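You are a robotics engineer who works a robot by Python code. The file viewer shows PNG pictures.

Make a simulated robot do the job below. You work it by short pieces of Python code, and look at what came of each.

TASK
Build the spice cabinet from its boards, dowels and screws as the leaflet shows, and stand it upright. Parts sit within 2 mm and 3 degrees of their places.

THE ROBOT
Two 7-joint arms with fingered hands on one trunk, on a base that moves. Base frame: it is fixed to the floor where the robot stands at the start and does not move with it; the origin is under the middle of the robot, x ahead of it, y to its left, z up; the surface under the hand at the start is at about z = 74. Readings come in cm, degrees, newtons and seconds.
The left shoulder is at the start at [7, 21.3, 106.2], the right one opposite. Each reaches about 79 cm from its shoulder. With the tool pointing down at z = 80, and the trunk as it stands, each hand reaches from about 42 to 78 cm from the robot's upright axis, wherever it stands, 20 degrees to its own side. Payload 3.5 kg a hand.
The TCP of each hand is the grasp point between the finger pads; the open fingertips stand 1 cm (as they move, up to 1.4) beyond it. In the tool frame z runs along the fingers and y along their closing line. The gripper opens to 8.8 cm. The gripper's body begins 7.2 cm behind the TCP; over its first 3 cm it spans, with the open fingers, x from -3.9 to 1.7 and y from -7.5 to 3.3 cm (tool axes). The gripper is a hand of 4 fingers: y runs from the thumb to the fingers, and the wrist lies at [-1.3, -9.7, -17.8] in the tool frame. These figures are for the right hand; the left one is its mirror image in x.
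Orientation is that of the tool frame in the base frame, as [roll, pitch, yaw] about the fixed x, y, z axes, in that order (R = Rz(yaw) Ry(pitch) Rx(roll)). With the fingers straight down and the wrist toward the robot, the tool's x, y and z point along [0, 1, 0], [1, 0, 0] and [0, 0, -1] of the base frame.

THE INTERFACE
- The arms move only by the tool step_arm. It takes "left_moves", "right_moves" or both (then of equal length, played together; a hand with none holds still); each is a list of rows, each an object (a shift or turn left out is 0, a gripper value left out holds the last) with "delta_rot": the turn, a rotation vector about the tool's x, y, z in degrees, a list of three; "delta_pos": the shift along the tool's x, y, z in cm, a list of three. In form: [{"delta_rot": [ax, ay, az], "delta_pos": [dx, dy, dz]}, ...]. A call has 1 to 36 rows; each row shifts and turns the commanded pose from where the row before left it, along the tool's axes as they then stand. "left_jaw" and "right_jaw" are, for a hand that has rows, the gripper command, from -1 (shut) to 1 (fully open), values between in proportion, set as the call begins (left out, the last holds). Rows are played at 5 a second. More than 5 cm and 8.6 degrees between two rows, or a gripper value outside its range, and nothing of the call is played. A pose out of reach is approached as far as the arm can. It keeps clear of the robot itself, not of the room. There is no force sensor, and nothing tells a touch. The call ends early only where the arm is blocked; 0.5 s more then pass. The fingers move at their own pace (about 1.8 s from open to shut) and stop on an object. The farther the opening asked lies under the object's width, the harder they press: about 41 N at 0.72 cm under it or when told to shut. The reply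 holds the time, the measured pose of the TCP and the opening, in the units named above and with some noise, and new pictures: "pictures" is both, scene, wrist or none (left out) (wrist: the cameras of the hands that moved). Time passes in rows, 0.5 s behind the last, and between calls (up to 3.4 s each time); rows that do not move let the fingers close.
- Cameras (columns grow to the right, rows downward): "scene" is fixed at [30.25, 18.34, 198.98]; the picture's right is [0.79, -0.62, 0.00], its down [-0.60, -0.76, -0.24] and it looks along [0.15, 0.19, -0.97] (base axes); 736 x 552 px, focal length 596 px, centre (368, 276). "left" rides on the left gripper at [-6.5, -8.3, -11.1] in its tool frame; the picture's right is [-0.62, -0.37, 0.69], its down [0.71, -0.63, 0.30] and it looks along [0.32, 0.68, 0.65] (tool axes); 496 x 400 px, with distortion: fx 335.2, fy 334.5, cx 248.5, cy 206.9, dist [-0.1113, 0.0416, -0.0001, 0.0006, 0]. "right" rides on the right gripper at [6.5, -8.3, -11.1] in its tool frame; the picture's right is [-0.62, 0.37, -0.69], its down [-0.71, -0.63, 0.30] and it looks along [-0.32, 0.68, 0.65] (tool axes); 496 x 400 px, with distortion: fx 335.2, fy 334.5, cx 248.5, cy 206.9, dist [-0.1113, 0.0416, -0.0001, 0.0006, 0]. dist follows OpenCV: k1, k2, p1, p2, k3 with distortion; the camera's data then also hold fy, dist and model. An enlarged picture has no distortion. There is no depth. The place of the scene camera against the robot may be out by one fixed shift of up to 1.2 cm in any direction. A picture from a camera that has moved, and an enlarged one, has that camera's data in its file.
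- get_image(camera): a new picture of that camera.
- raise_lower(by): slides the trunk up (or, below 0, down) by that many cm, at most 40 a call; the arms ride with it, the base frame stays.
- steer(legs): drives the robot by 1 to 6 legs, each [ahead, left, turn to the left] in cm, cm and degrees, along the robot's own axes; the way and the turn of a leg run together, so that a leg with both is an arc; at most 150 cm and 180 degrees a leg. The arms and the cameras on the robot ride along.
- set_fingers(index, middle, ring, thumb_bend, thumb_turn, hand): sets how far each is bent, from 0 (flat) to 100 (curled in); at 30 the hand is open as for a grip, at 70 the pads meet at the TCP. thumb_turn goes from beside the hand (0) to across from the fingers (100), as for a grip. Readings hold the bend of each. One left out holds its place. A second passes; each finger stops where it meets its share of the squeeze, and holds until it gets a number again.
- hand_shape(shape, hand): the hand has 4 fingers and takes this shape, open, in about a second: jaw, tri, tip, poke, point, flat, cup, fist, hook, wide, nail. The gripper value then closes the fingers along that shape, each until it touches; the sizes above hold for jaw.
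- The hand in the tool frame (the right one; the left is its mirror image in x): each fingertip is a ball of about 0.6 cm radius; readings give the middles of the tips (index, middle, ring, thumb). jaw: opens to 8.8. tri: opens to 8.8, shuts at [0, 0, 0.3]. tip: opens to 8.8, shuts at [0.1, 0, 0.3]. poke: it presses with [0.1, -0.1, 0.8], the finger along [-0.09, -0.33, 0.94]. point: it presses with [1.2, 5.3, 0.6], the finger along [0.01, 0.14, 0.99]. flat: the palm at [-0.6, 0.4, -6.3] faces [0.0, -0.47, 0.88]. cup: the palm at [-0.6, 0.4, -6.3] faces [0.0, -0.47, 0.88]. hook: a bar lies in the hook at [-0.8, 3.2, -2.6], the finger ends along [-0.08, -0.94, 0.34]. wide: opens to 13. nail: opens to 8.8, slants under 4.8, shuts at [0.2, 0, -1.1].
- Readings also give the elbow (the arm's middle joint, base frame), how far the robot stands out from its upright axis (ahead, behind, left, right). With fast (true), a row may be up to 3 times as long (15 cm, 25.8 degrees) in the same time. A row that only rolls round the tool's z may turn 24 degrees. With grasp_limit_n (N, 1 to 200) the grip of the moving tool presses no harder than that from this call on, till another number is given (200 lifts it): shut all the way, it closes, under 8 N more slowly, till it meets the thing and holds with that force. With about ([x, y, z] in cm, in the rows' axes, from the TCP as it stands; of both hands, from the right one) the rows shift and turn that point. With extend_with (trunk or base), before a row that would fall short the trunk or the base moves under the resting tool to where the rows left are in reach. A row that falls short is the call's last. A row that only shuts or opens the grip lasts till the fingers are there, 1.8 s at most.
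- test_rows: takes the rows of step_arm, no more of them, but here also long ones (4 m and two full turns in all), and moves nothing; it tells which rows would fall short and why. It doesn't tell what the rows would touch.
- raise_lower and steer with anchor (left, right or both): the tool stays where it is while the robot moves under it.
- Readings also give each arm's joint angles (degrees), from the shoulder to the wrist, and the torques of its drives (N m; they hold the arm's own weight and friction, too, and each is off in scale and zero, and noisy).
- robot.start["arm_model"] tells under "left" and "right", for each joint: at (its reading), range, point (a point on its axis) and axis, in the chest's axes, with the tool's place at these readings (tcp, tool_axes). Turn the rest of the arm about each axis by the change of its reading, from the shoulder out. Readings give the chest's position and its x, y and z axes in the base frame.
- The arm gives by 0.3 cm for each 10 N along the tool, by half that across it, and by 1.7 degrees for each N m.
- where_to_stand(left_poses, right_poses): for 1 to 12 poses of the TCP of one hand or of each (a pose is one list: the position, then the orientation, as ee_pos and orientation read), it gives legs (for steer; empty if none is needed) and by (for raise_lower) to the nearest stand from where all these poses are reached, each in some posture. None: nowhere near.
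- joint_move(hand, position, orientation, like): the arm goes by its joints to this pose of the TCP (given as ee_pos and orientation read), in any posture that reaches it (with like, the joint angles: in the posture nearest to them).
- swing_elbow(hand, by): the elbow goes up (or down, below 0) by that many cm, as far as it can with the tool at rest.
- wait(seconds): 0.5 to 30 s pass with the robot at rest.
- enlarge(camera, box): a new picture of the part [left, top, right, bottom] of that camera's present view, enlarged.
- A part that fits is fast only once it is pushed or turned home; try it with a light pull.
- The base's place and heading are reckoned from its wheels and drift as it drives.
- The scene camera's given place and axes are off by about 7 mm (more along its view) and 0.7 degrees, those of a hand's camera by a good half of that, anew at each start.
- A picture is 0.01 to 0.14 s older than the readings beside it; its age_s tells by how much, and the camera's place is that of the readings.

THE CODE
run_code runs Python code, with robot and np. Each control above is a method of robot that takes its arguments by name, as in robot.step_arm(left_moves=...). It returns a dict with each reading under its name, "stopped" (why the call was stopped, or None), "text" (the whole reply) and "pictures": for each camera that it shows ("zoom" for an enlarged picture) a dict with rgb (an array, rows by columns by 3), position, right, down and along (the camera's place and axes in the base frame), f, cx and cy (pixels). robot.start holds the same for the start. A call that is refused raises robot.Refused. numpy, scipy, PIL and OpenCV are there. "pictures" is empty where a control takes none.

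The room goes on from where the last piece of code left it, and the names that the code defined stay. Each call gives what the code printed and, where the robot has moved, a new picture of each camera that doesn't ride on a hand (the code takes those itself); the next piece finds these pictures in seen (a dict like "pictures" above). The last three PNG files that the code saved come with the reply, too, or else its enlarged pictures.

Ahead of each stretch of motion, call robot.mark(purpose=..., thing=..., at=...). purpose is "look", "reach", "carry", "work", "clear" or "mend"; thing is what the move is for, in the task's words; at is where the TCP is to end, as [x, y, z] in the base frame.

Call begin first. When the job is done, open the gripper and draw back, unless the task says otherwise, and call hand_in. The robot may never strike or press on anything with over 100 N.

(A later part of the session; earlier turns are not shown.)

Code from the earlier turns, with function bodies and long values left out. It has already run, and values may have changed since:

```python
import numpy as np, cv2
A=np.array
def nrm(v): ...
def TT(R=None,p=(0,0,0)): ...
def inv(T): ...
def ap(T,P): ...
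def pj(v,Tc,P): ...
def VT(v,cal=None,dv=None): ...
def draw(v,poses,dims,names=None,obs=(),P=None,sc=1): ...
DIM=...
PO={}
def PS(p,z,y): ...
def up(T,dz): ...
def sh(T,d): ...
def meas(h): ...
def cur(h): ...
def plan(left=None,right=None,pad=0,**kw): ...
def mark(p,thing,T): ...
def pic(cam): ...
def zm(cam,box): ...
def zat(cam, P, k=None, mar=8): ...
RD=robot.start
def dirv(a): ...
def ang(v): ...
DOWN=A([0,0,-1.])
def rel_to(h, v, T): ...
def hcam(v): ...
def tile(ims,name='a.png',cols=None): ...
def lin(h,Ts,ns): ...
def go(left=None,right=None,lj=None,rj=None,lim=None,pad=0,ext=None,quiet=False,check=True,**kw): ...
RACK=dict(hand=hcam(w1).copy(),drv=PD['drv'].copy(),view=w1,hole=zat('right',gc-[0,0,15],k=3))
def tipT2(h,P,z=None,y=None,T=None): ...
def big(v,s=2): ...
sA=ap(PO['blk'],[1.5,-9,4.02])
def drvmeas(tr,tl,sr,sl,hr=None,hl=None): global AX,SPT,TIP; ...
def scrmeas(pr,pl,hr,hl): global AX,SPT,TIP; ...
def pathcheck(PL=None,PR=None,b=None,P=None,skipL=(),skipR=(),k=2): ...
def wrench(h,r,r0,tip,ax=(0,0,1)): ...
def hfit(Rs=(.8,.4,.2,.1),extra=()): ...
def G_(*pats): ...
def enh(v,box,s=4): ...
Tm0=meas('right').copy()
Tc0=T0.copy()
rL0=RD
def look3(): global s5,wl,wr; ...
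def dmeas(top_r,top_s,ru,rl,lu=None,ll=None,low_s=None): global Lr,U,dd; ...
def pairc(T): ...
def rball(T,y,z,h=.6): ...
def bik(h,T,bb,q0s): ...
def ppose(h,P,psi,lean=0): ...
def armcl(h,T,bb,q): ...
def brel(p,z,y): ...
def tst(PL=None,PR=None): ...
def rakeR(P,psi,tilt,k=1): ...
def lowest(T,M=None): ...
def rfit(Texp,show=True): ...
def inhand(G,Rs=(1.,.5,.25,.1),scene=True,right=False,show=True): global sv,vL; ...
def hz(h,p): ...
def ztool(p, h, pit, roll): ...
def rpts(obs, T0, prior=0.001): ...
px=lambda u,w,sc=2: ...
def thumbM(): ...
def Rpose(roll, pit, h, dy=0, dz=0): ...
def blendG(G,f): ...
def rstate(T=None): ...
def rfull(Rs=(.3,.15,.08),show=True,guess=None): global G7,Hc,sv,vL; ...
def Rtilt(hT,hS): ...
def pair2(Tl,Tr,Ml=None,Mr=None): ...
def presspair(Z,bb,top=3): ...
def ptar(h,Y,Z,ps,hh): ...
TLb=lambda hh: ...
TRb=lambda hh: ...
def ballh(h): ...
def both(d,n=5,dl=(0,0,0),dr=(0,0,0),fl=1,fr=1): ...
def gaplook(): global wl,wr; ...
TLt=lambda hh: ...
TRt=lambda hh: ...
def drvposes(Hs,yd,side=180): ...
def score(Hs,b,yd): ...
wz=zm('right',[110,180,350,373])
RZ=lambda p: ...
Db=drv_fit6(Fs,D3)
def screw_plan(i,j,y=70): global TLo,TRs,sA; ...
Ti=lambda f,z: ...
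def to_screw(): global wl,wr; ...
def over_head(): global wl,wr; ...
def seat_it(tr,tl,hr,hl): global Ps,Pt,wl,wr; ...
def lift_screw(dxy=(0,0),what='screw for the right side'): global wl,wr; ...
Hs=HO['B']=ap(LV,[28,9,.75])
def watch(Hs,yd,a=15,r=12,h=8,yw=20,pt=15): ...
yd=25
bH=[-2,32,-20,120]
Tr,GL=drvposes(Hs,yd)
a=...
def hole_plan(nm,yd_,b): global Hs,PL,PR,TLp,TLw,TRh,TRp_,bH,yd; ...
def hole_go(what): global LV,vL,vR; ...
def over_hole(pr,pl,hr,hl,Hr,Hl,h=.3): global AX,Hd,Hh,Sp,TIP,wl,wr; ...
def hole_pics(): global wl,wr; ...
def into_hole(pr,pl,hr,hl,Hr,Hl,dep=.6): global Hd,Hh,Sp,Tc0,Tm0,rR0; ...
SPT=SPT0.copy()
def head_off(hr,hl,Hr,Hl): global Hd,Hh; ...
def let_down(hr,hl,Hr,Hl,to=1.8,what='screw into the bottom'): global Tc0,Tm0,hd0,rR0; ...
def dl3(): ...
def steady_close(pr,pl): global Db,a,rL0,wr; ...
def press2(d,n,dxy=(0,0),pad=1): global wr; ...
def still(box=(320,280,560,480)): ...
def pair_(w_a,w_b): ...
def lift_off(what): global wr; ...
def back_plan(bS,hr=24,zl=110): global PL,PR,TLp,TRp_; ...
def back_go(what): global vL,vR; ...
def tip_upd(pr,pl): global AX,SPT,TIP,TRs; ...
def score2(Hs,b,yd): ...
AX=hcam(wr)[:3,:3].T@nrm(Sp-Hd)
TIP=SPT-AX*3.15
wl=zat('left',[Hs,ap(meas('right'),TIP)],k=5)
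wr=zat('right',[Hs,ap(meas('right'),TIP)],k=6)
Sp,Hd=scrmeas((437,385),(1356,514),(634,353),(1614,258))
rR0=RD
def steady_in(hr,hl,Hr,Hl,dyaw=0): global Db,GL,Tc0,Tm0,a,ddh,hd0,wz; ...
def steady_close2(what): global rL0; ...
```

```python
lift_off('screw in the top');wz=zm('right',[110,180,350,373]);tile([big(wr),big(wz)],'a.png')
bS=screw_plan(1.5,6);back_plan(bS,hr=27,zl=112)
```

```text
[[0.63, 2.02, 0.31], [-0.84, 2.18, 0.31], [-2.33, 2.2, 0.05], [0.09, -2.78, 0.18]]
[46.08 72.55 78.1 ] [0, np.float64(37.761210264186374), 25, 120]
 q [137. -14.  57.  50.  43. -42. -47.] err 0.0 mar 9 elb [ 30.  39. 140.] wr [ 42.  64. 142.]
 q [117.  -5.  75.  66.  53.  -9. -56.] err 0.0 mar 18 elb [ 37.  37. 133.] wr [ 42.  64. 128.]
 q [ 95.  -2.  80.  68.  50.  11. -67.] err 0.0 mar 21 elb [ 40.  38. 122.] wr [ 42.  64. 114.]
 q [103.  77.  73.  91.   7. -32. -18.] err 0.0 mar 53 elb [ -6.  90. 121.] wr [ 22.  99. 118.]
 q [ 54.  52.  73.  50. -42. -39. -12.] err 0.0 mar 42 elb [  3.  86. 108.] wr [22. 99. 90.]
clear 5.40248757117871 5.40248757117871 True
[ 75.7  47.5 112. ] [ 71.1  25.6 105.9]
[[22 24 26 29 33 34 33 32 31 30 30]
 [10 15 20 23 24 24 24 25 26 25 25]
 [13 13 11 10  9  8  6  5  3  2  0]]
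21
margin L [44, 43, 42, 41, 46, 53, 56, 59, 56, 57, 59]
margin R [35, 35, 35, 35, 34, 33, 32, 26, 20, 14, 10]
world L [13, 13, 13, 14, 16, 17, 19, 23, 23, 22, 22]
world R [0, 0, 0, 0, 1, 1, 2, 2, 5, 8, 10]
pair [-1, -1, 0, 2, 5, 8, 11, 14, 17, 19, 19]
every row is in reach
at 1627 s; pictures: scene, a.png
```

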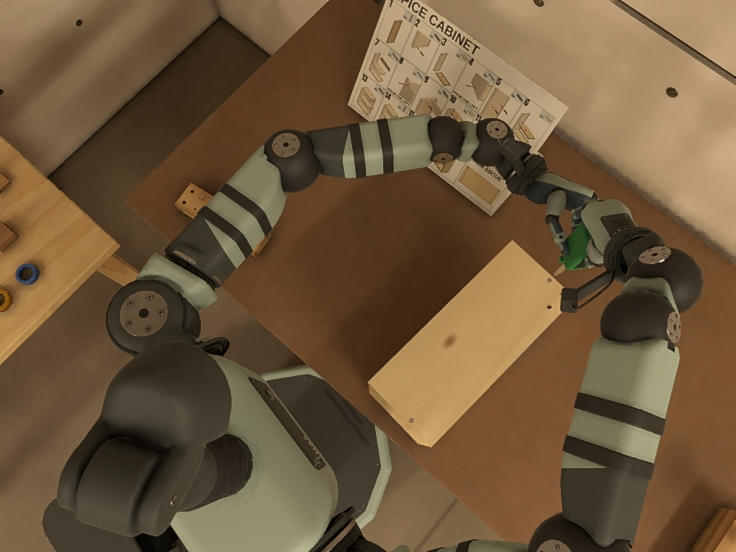

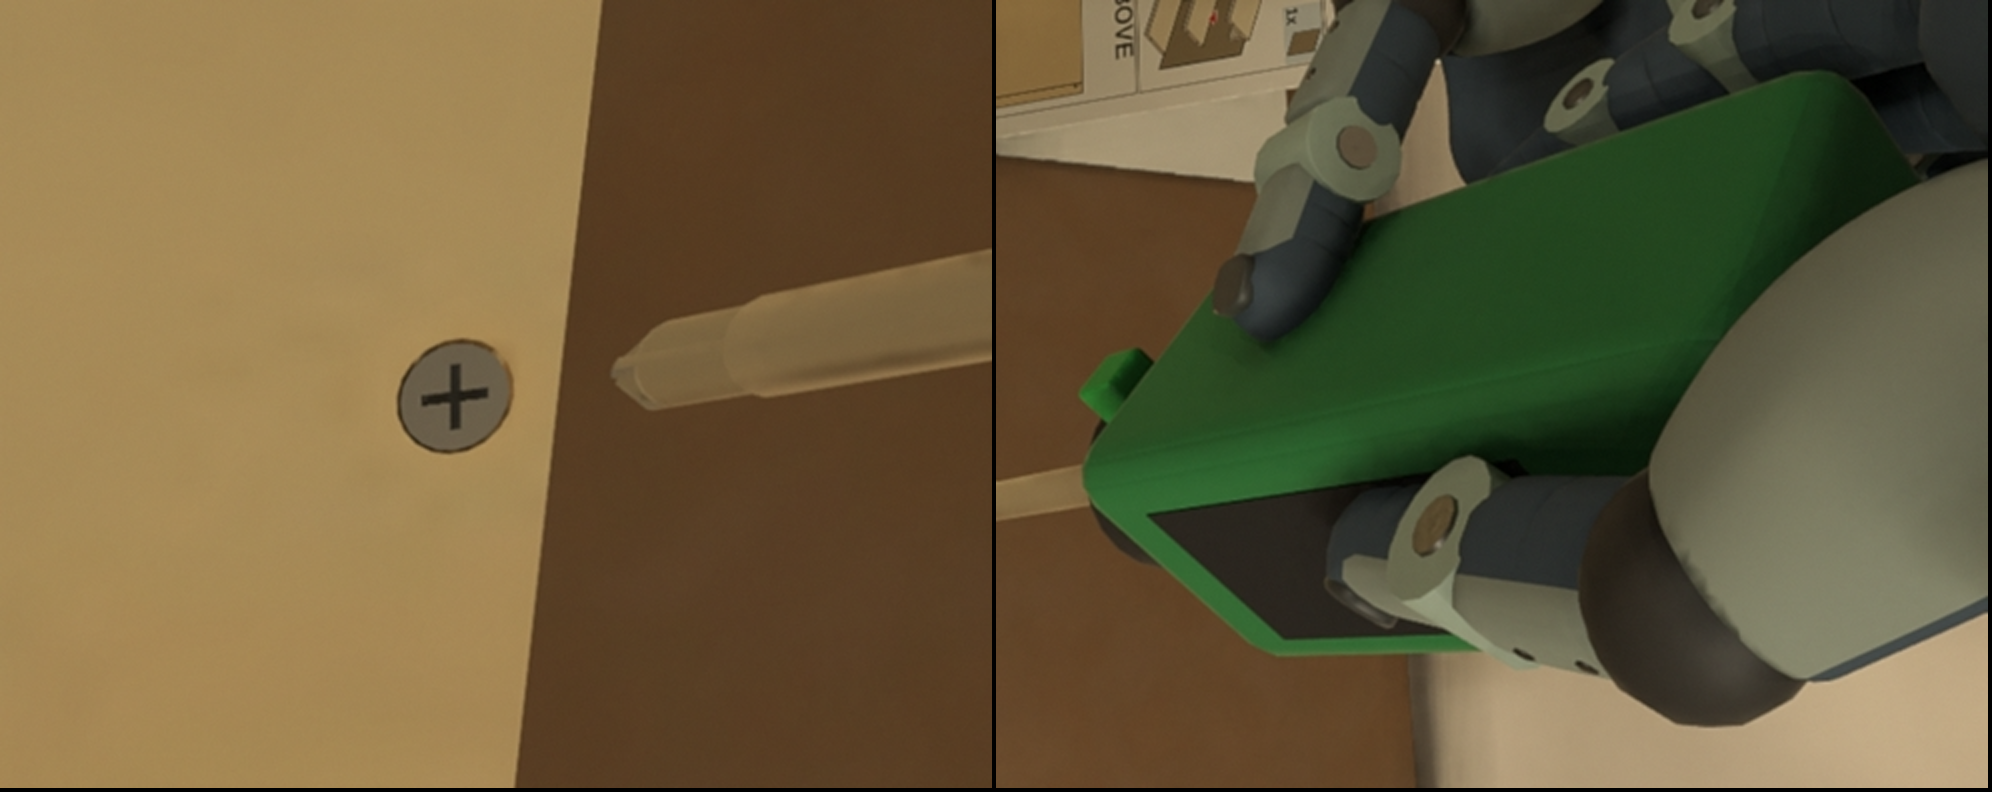

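```python
back_plan(bS,hr=24,zl=111);back_go('screw for the rail')
```

```text
[ 75.7  47.5 111. ] [ 71.1  25.6 102.9]
[[21 23 26 29 32 33 32 31 30 29 29]
 [ 9 15 20 23 23 23 23 23 23 22 22]
 [13 13 11 10  9  8  6  5  3  2  0]]
21
margin L [44, 43, 42, 41, 46, 53, 55, 60, 57, 58, 60]
margin R [35, 35, 35, 35, 34, 34, 33, 28, 22, 16, 13]
world L [13, 13, 13, 14, 16, 16, 19, 22, 23, 22, 21]
world R [0, 0, 0, 0, 1, 1, 1, 1, 5, 8, 9]
pair [-1, -1, 0, 2, 5, 8, 11, 14, 16, 18, 19]
every row is in reach
left t 1634 p [ 75.68  47.39 111.31] dp [ 0.02 -0.09  0.31] dr [-0.02 -0.09 -0.04] open 6.62 q [86, 79, 86, 84, 7, -39, -24] elb [ 38.  70. 119.]
right t 1634 p [ 70.86  26.55 120.01] dp [ 0.    0.12 -0.11] dr [-0.02 -0.02  0.13] open 2.49 q [135, -9, 62, 61, 44, -31, -47] elb [ 39.   4. 139.]
[[0.63, 2.02, 0.31], [-0.84, 2.18, 0.31], [-2.33, 2.2, 0.05], [-0.29, -2.73, 0.17]]
base [  0.1  37.9  24.8 120.2]
edges 20 med 0.003 p90 0.005 | pts 0 med 0.000 max 0.000
stand 35 shift at work [ 0.35  0.42 -0.  ] yaw 0.34 [0.28 0.1  0.21]
[[0.63, 2.02, 0.31], [-0.84, 2.18, 0.31], [-2.33, 2.2, 0.05], [-0.38, -2.69, 0.15]] [  0.2171533   38.09011168  25.12071489 120.17      ]
at 1636 s; pictures: scene, a.png
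```

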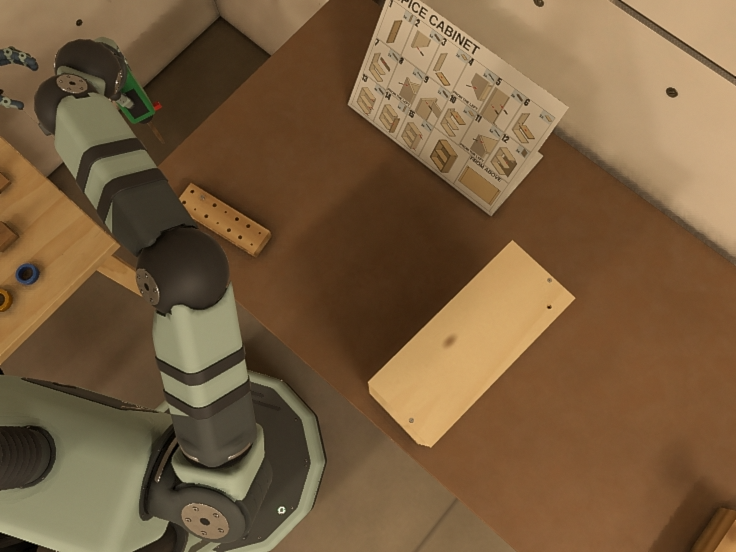

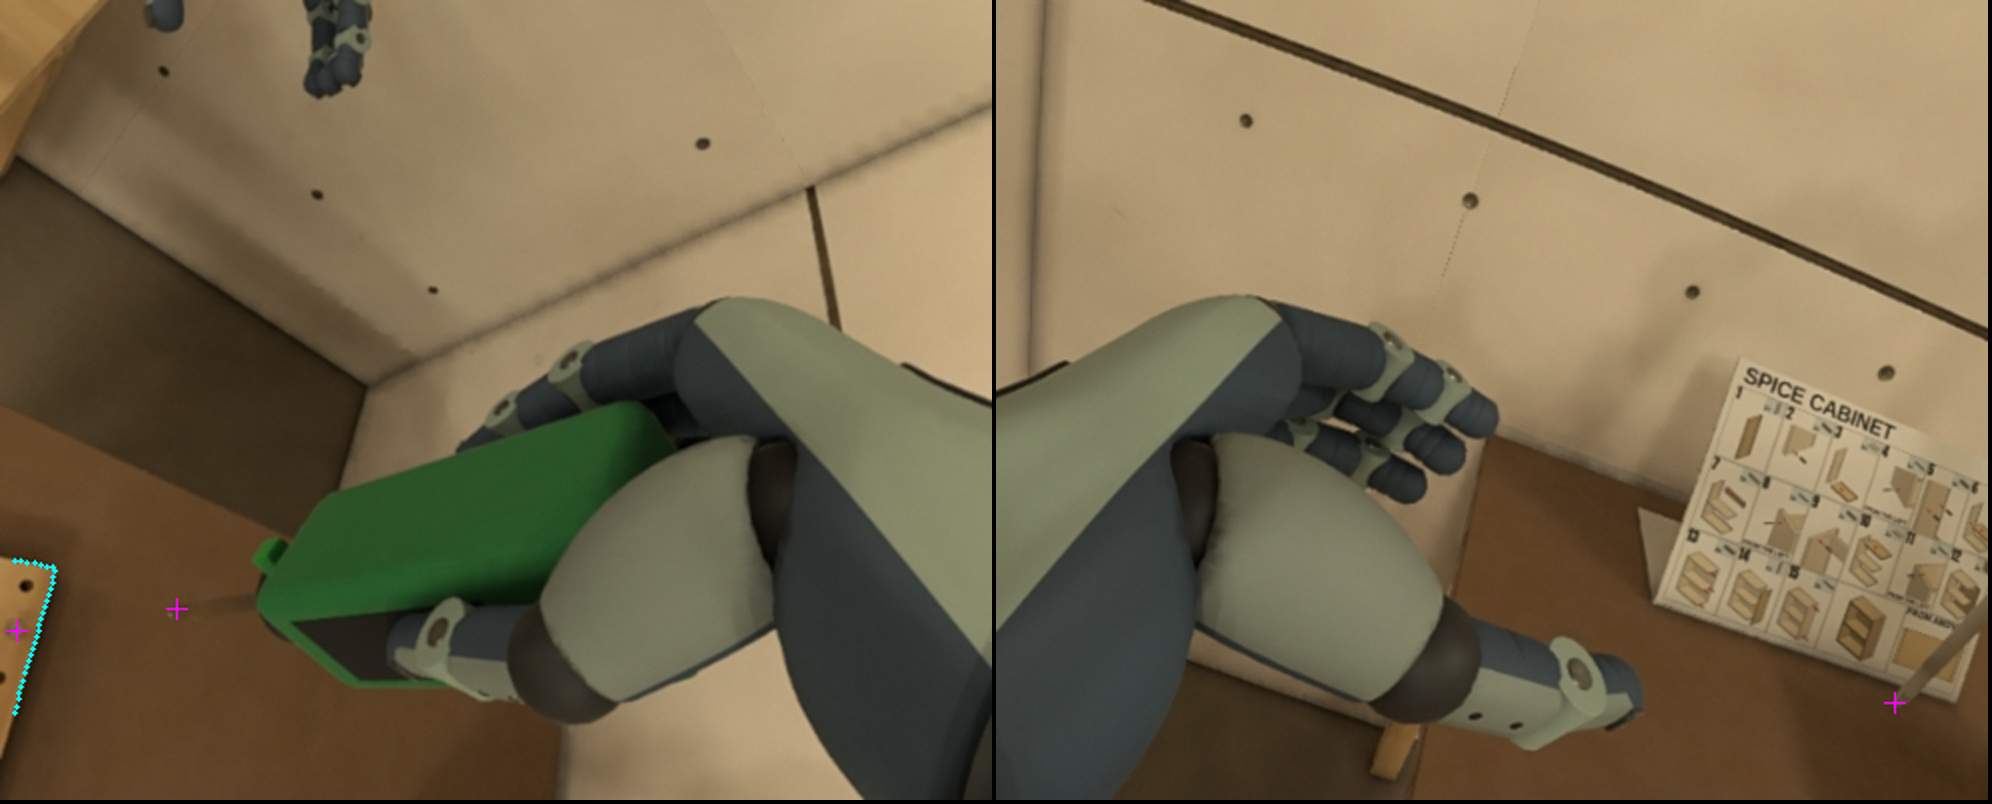

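```python
TRs=tipT2('right',sA+[0,0,.7],DOWN,dirv(70));to_screw()
q=(pj(wr,VT(wr),A([sA]))[0]*2).astype(int)//20*20;box=(q[0]-120,q[1]-120,q[0]+180,q[1]+100);print('box',box);tile([enh(wr,box,4)],'b.png')
```

```text
margin L [61, 65, 48, 42, 42]
margin R [15, 19, 21, 21, 21]
world L [29, 21, 11, 6, 5]
world R [21, 14, 6, 0, 0]
pair [19, 17, 15, 15, 15]
left t 1639 p [39.01 89.21 86.95] dp [-0.2   0.14 -0.05] dr [-0.04  0.16  0.02] open 6.62 q [52, 56, 82, 58, -32, -40, -22] elb [  1.  87. 108.]
right t 1639 p [45.19 73.33 96.68] dp [-0.17  0.25  0.06] dr [-0.1   0.    0.24] open 2.49 q [112, -8, 54, 76, 31, -1, -44] elb [ 38.  39. 129.]
[[0.63, 2.02, 0.31], [-0.66, 2.13, 0.36], [-2.47, 2.28, -0.05], [-0.32, -2.59, 0.21]]
pred right [[376. 409.]
 [430. 384.]] left [[1305.  571.]
 [1393.  498.]]
box (np.int64(240), np.int64(280), np.int64(540), np.int64(500))
at 1639 s; pictures: scene, a.png, b.png
```

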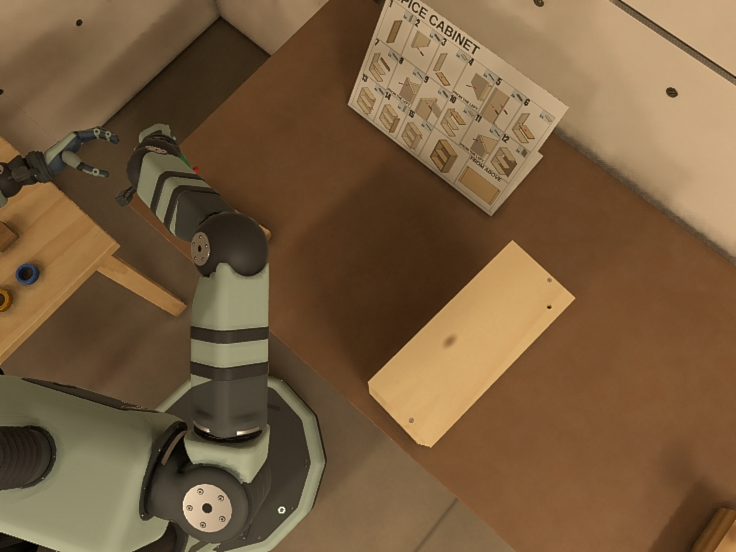

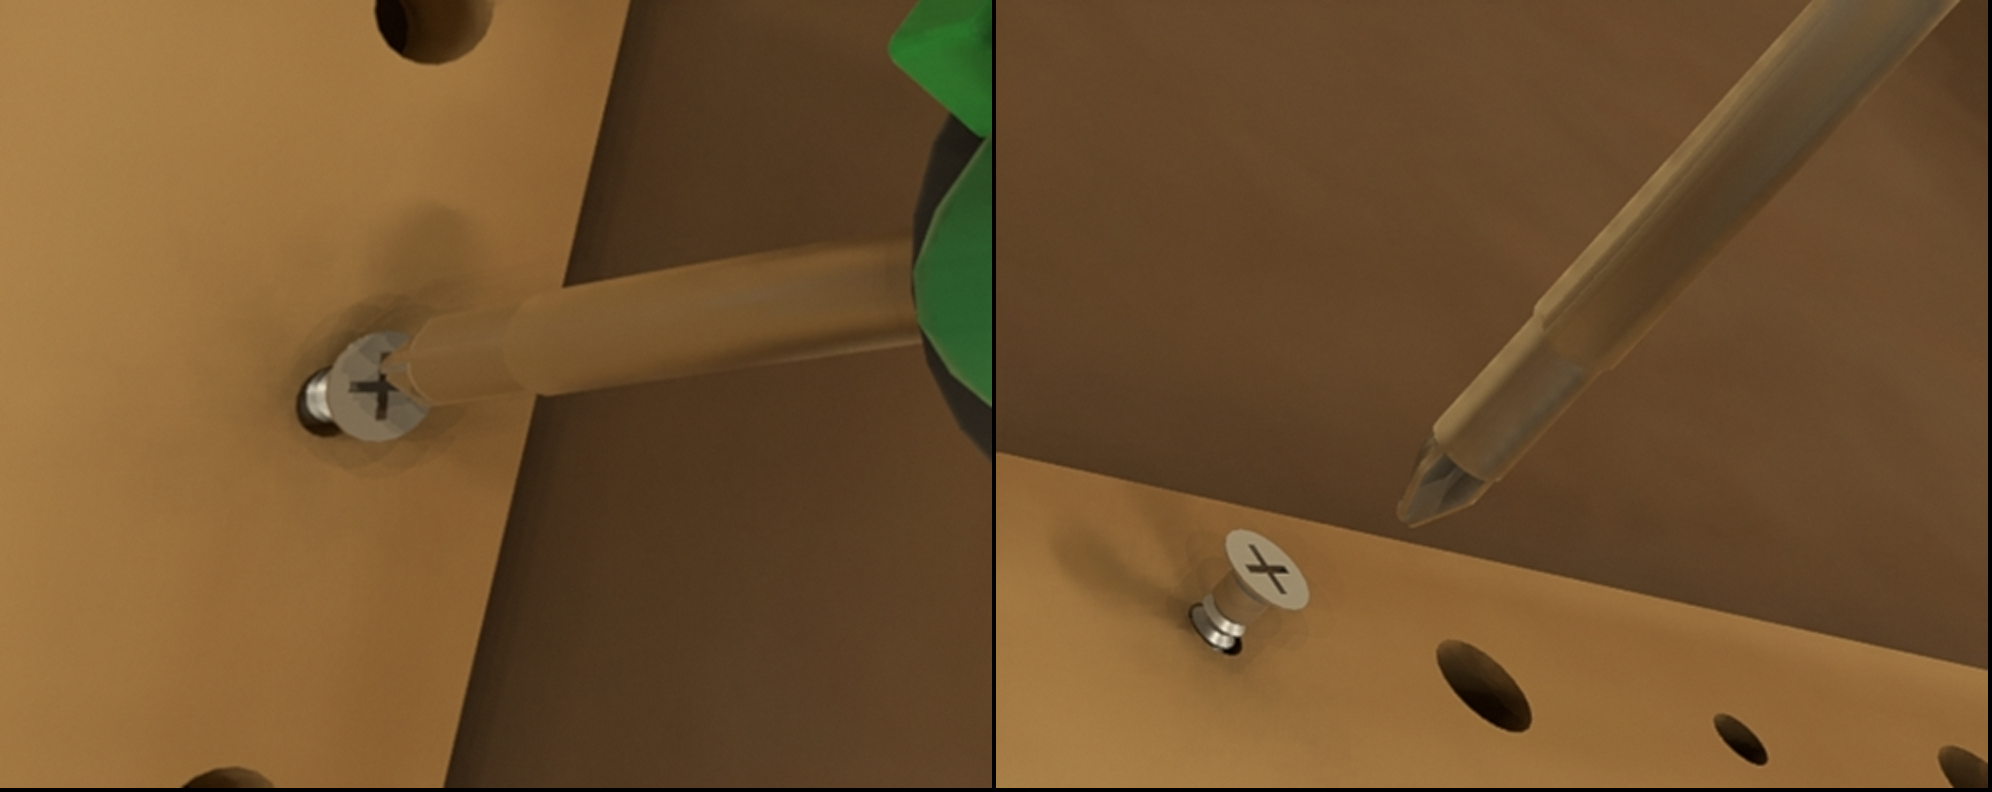

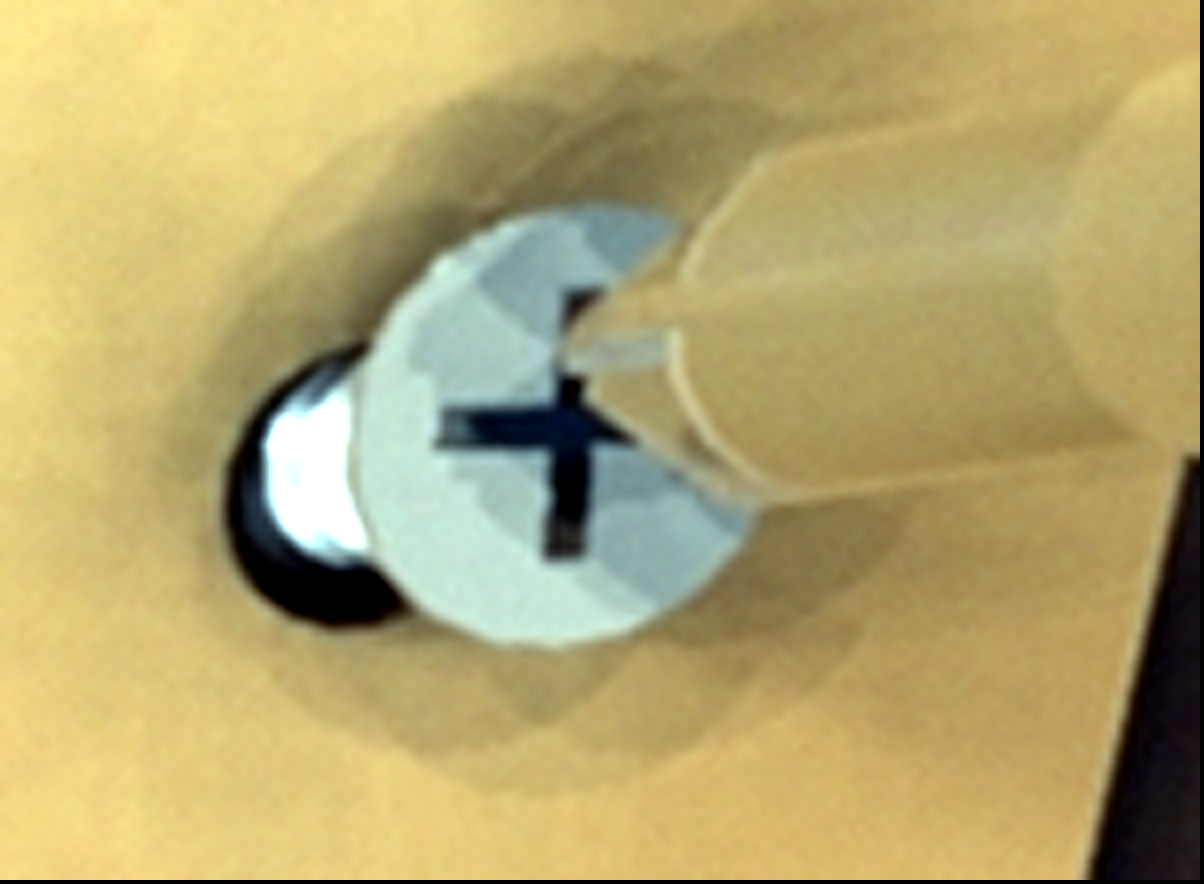

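```python
Pt,d,Ps=drvmeas((386,369),(1406,520),[(564,288),(905,233),(550,395),(918,343)],[(1536,306),(1812,2),(1613,369),(1959,2)],(382.5,386.3),(1267,569))
over_head()
```

```text
tip [45.58 72.62 79.44] [0.041 0.041] dir [-0.014 -0.001 -1.   ] TIP [ 0.73 -0.58 17.16] AX [ 0.087 -0.018  0.996]
head [46.15 72.76 77.89] [0.021 0.021] [ 0.57  0.15 -1.55]
box (np.int64(320), np.int64(280), np.int64(620), np.int64(480))
at 1640 s; pictures: scene, a.png, b.png
```

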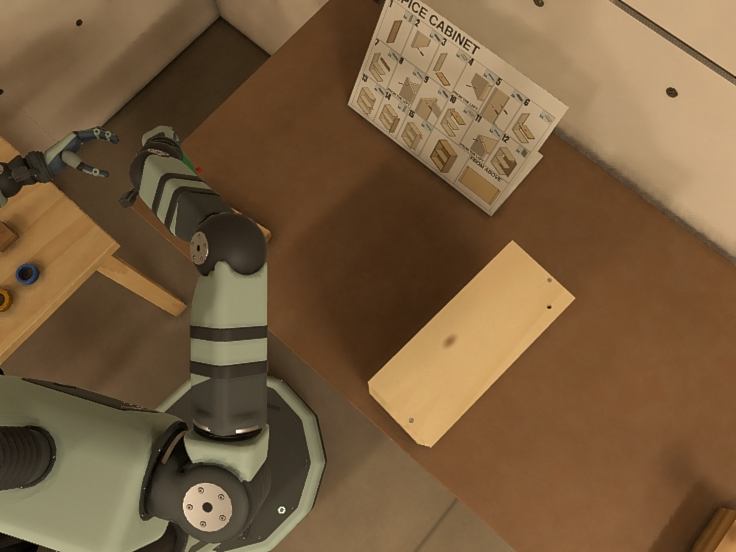

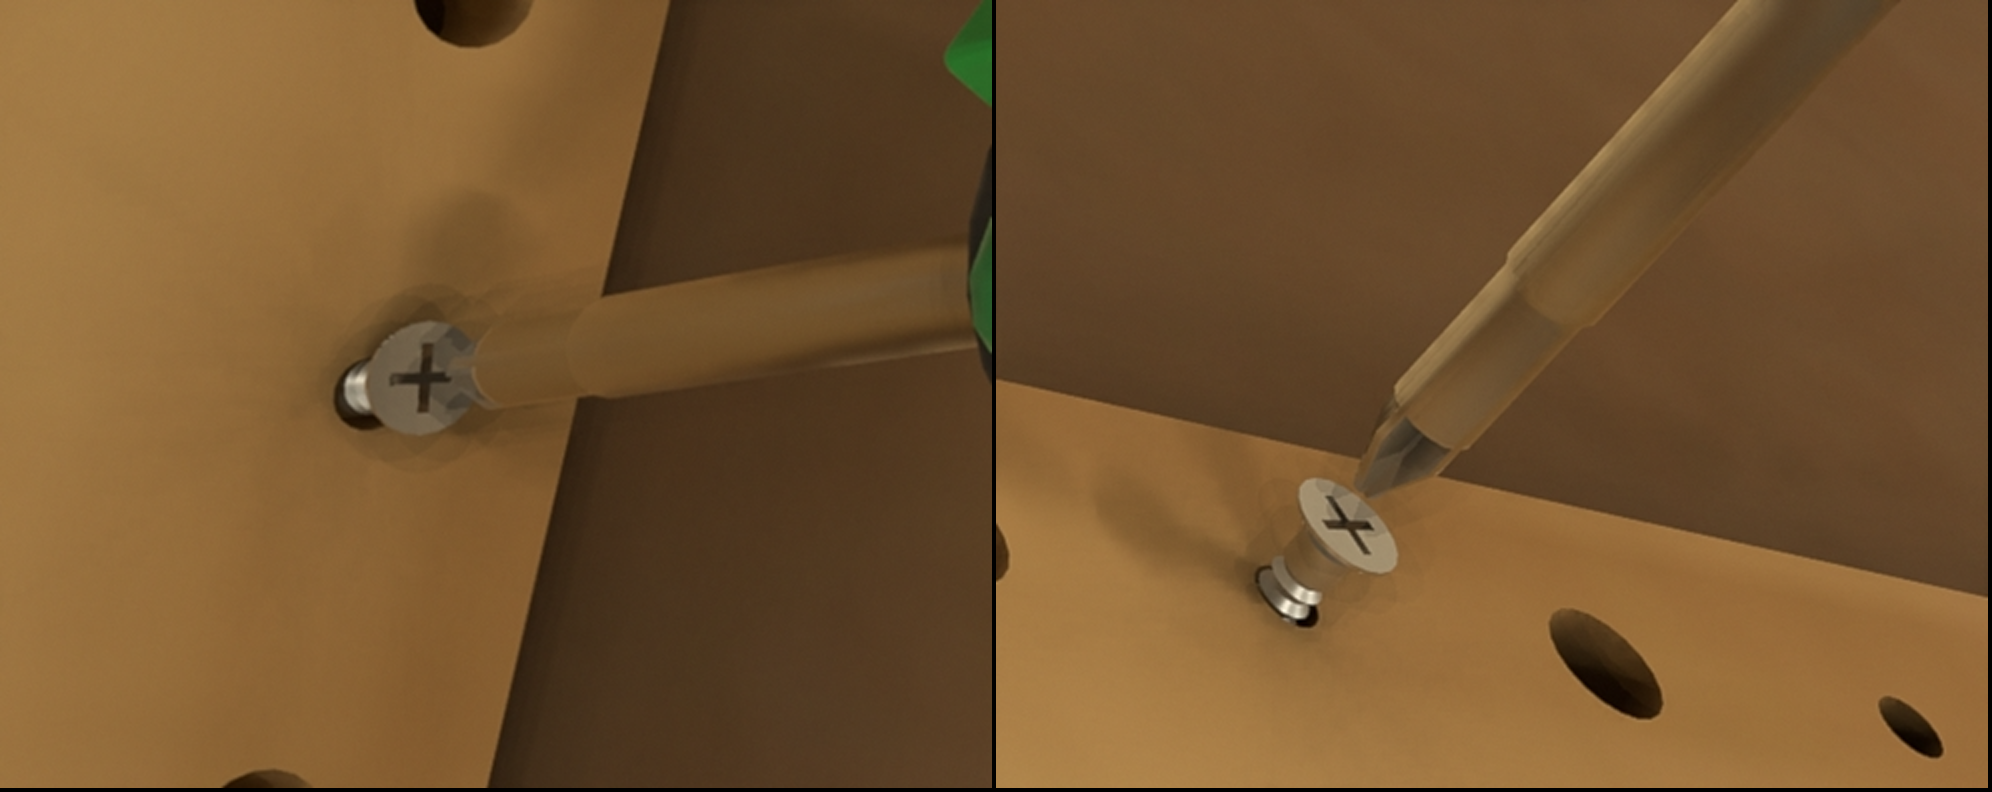

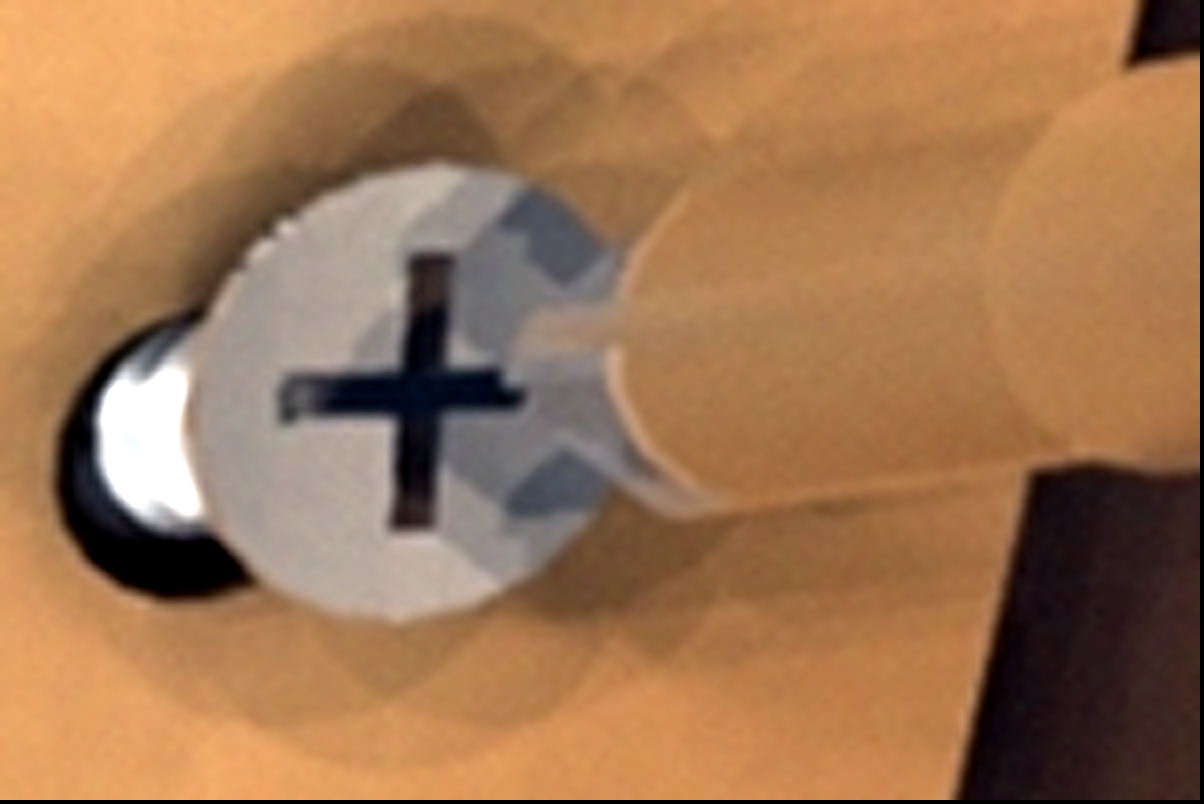

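```python
seat_it((451.8,372.5),(1363,491),(425.3,378.3),(1348,525))
```

```text
[-0.05 -0.04 -0.3 ] [0.076 0.076 0.065 0.065]
right t 1642 p [45.48 73.43 94.88] dp [-0.17  0.25  0.57] dr [ 0.2  -0.27 -0.3 ] open 2.48 q [110, -9, 52, 74, 30, 2, -44] elb [ 38.  39. 128.]
[-0.1 -1.1 -7.3]
at 1643 s; pictures: scene, a.png
```

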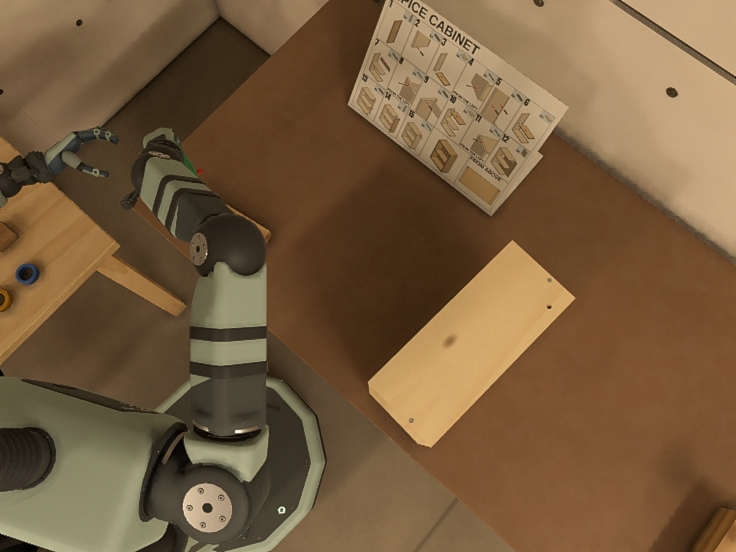

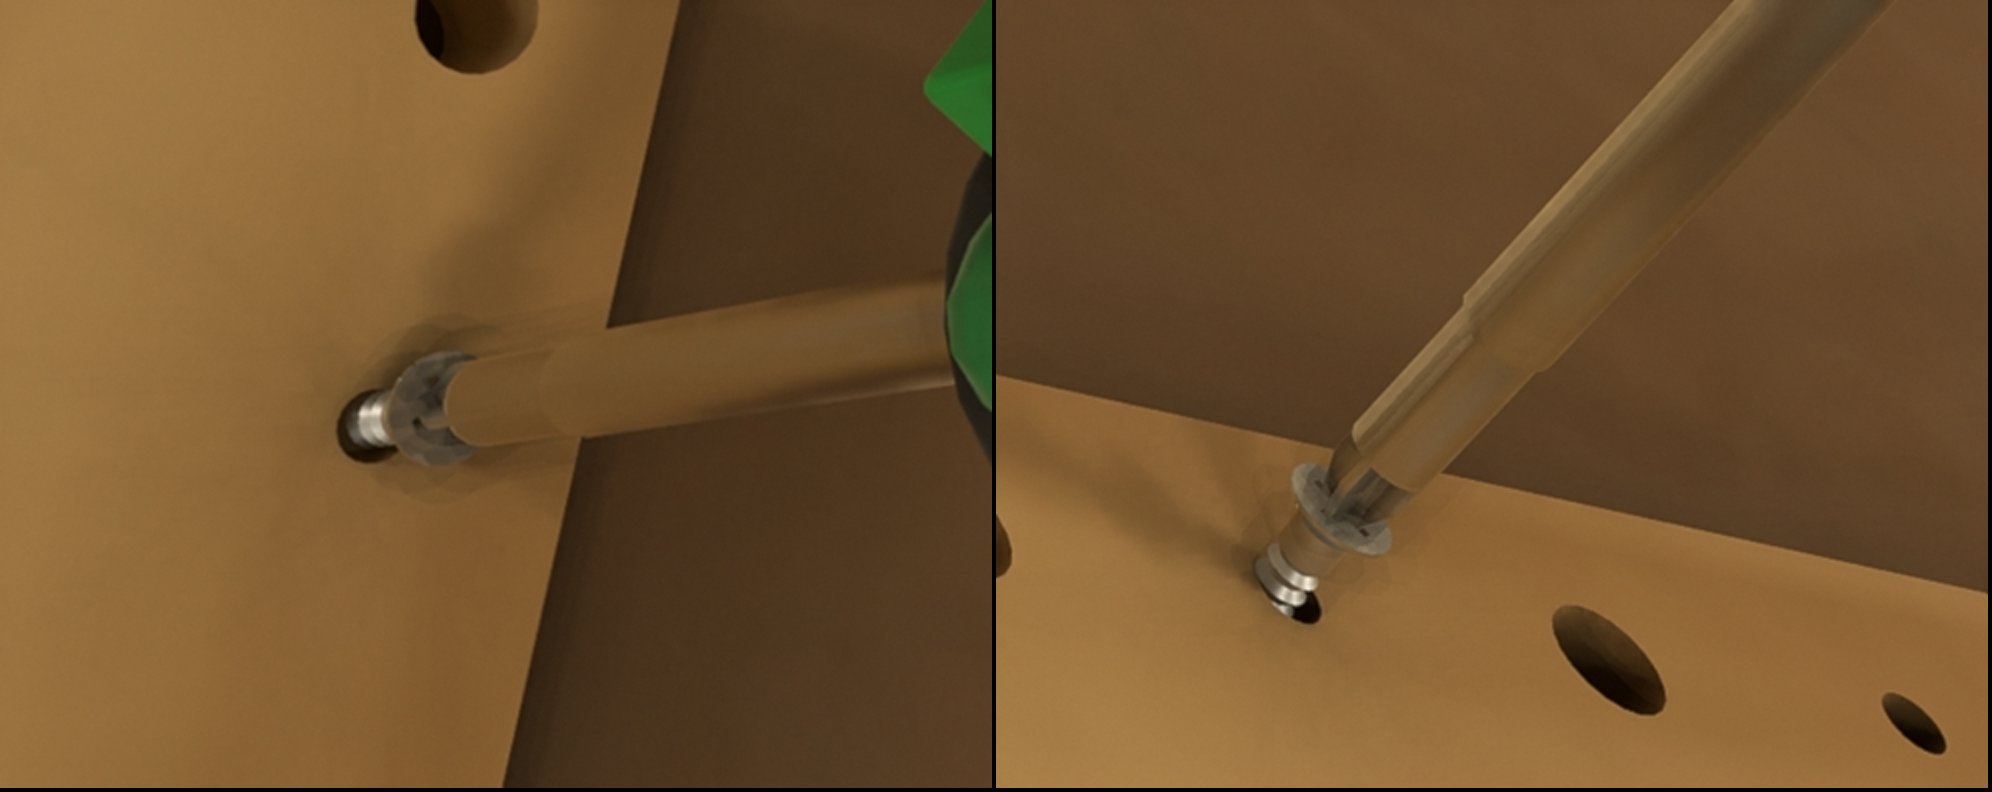

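```python
lift_screw((-.05,-.1),'screw for the rail')
s=hfit(Rs=(.3,.15,.1));LV=PO['L'].copy()
HO={'B':ap(LV,[28,9,.75]),'T':ap(LV,[28,9,33.25]),'Ra':ap(LV,[28,11.95,29.8])}
RH=A([52.9,-51.3,81.1])
for b in([14,20,-14],[14,16,-20],[13,14,-20],[12,14,-15],[12,12,-15],[12,14,-25],[14,18,-25]):
    b=b+[120];print(b,[(dy,score2(HO['Ra'],b,b[2]+dy)) for dy in(50,62)],'rack',[(y_,min(bik('right',tipT2('right',RH+[0,0,h_],DOWN,dirv(y_)),b,[[112,40,44,51,39,-16,-54]])[0] for h_ in(4,-6.5))) for y_ in(-45,-30,-15)])
```

```text
right t 1646 p [45.41 73.31 99.84] dp [-0.19  0.22  0.03] dr [-0.04 -0.07 -0.32] open 2.48 q [115, -7, 56, 76, 34, -2, -43] elb [ 37.  39. 131.]
[[0.63, 2.02, 0.31], [-0.93, 2.14, 0.3], [-2.44, 2.24, 0.05], [-0.3, -2.73, 0.17]]
cab moved [ 0.   -0.01  0.01  0.03  0.    0.  ] origin [38.41 17.97 73.98]
[14, 20, -14, 120] [(50, 28), (62, 31)] rack [(-45, 33), (-30, 36), (-15, 41)]
[14, 16, -20, 120] [(50, 25), (62, 26)] rack [(-45, 35), (-30, 37), (-15, 42)]
[13, 14, -20, 120] [(50, 20), (62, 21)] rack [(-45, 34), (-30, 37), (-15, 41)]
[12, 14, -15, 120] [(50, 26), (62, 27)] rack [(-45, 31), (-30, 33), (-15, 36)]
[12, 12, -15, 120] [(50, 24), (62, 25)] rack [(-45, 30), (-30, 31), (-15, 34)]
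[12, 14, -25, 120] [(50, 9), (62, 11)] rack [(-45, 38), (-30, 42), (-15, 48)]
[14, 18, -25, 120] [(50, 19), (62, 20)] rack [(-45, 40), (-30, 45), (-15, 50)]
at 1646 s; pictures: scene, a.png
```

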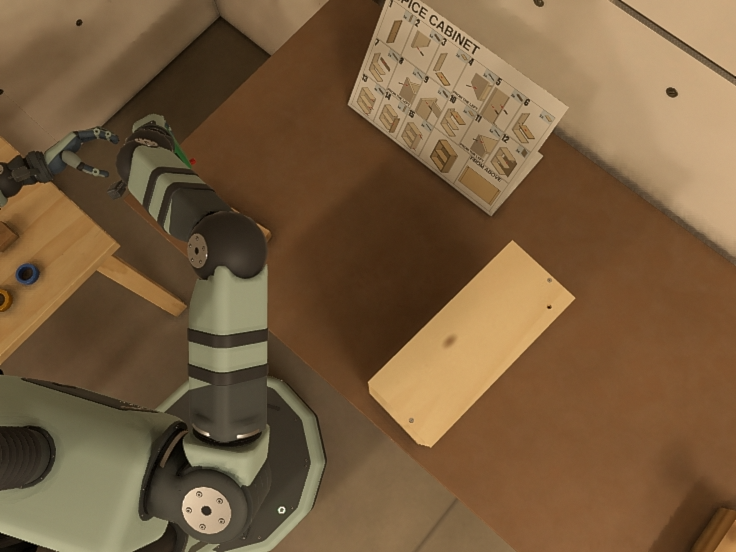

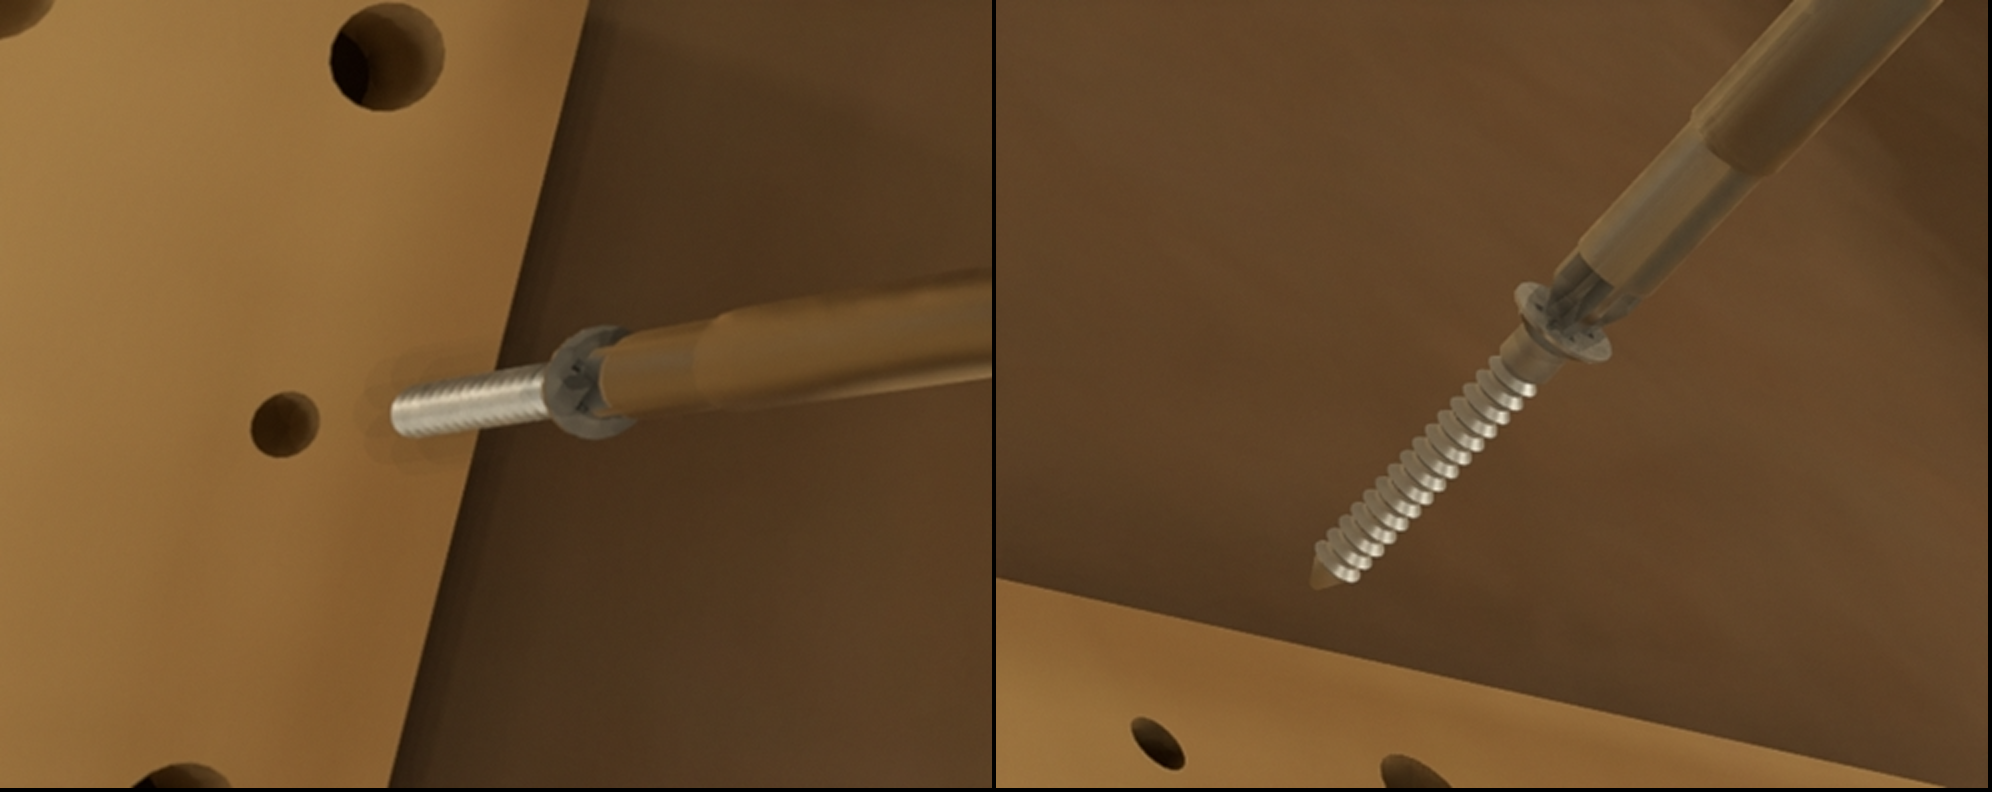

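```python
Sp,Hd=scrmeas((397,413),(1315,587),(600,382),(1563,322))
AX=hcam(wr)[:3,:3].T@nrm(Sp-Hd);TIP=SPT-AX*3.15
hole_plan('Ra',45,[13.5,19.5,-14,120]);print(score2(Hs,bH,yd))
print({k:(np.round(v[:3,3],1).tolist(),round(ang(v[:3,0]),1),round(ang(v[:3,1]),1)) for k,v in RACK.items() if isinstance(v,np.ndarray) and v.shape==(4,4)});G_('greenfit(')
```

```text
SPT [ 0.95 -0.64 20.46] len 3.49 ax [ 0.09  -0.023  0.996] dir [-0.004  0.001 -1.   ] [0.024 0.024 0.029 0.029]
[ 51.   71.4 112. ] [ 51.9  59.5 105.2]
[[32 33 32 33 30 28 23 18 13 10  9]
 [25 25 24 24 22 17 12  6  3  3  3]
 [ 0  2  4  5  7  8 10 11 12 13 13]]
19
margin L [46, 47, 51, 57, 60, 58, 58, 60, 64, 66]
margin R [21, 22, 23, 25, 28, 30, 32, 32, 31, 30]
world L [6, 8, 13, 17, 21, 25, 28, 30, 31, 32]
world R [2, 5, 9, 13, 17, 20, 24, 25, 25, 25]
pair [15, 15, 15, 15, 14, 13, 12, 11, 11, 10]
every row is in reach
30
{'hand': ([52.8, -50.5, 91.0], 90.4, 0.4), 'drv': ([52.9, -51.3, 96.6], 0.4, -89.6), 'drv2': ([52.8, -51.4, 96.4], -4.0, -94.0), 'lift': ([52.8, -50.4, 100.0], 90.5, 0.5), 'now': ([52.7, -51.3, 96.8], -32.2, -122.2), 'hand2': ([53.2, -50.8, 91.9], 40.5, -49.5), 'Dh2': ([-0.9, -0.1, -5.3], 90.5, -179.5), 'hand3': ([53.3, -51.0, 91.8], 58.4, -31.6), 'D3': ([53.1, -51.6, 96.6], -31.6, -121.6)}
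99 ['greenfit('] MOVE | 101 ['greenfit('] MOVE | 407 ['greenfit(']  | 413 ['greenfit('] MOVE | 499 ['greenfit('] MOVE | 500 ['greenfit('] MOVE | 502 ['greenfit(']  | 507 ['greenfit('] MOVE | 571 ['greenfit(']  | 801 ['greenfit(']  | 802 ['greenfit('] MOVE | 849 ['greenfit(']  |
at 1646 s; pictures: scene
```

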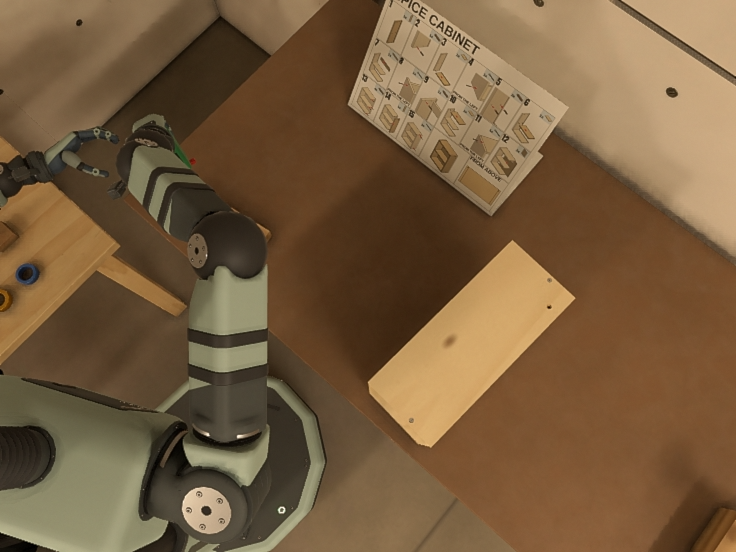

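```python
hole_go('screw for the rail')
wl=zat('left',[Hs,ap(meas('right'),TIP)],k=5);wr=zat('right',[Hs,ap(meas('right'),TIP)],k=6);tile([big(wr),big(wl)],'b.png')
```

```text
left t 1650 p [ 50.66  71.57 111.88] dp [-0.34  0.13 -0.1 ] dr [ 0.21 -0.05 -0.01] open 6.62 q [90, 48, 83, 81, 7, -35, -17] elb [  9.  88. 120.]
right t 1650 p [ 50.63  60.04 125.61] dp [-0.36  0.3  -0.05] dr [-0.13 -0.11 -0.35] open 2.49 q [143, 15, 57, 76, 38, -42, -64] elb [ 35.  25. 143.]
base [ 14.2  19.9 -13.1 120.2]
edges 54 med 0.007 p90 0.021 | pts 3 med 0.009 max 0.029
stand 36 shift at work [-0.31 -0.56 -0.  ] yaw -0.42 [0.05 0.07 0.13]
left t 1653 p [ 74.08  14.12 111.93] dp [-0.03 -0.04 -0.03] dr [ 0.07 -0.02 -0.06] open 6.62 q [90, 48, 83, 81, 7, -35, -17] elb [ 52.  53. 120.]
right t 1653 p [ 66.95   4.93 125.67] dp [ 0.04  0.01 -0.03] dr [-0.05 -0.04 -0.  ] open 2.49 q [143, 15, 57, 76, 38, -42, -64] elb [ 33. -12. 143.]
[[0.63, 2.02, 0.31], [-0.85, 2.09, 0.33], [-2.44, 2.24, 0.05], [-0.3, -2.73, 0.17]] [ 14.08099766  19.58883954 -13.50069885 120.2       ] [0.37 0.65 3.21]
at 1653 s; pictures: scene, a.png, b.png
```

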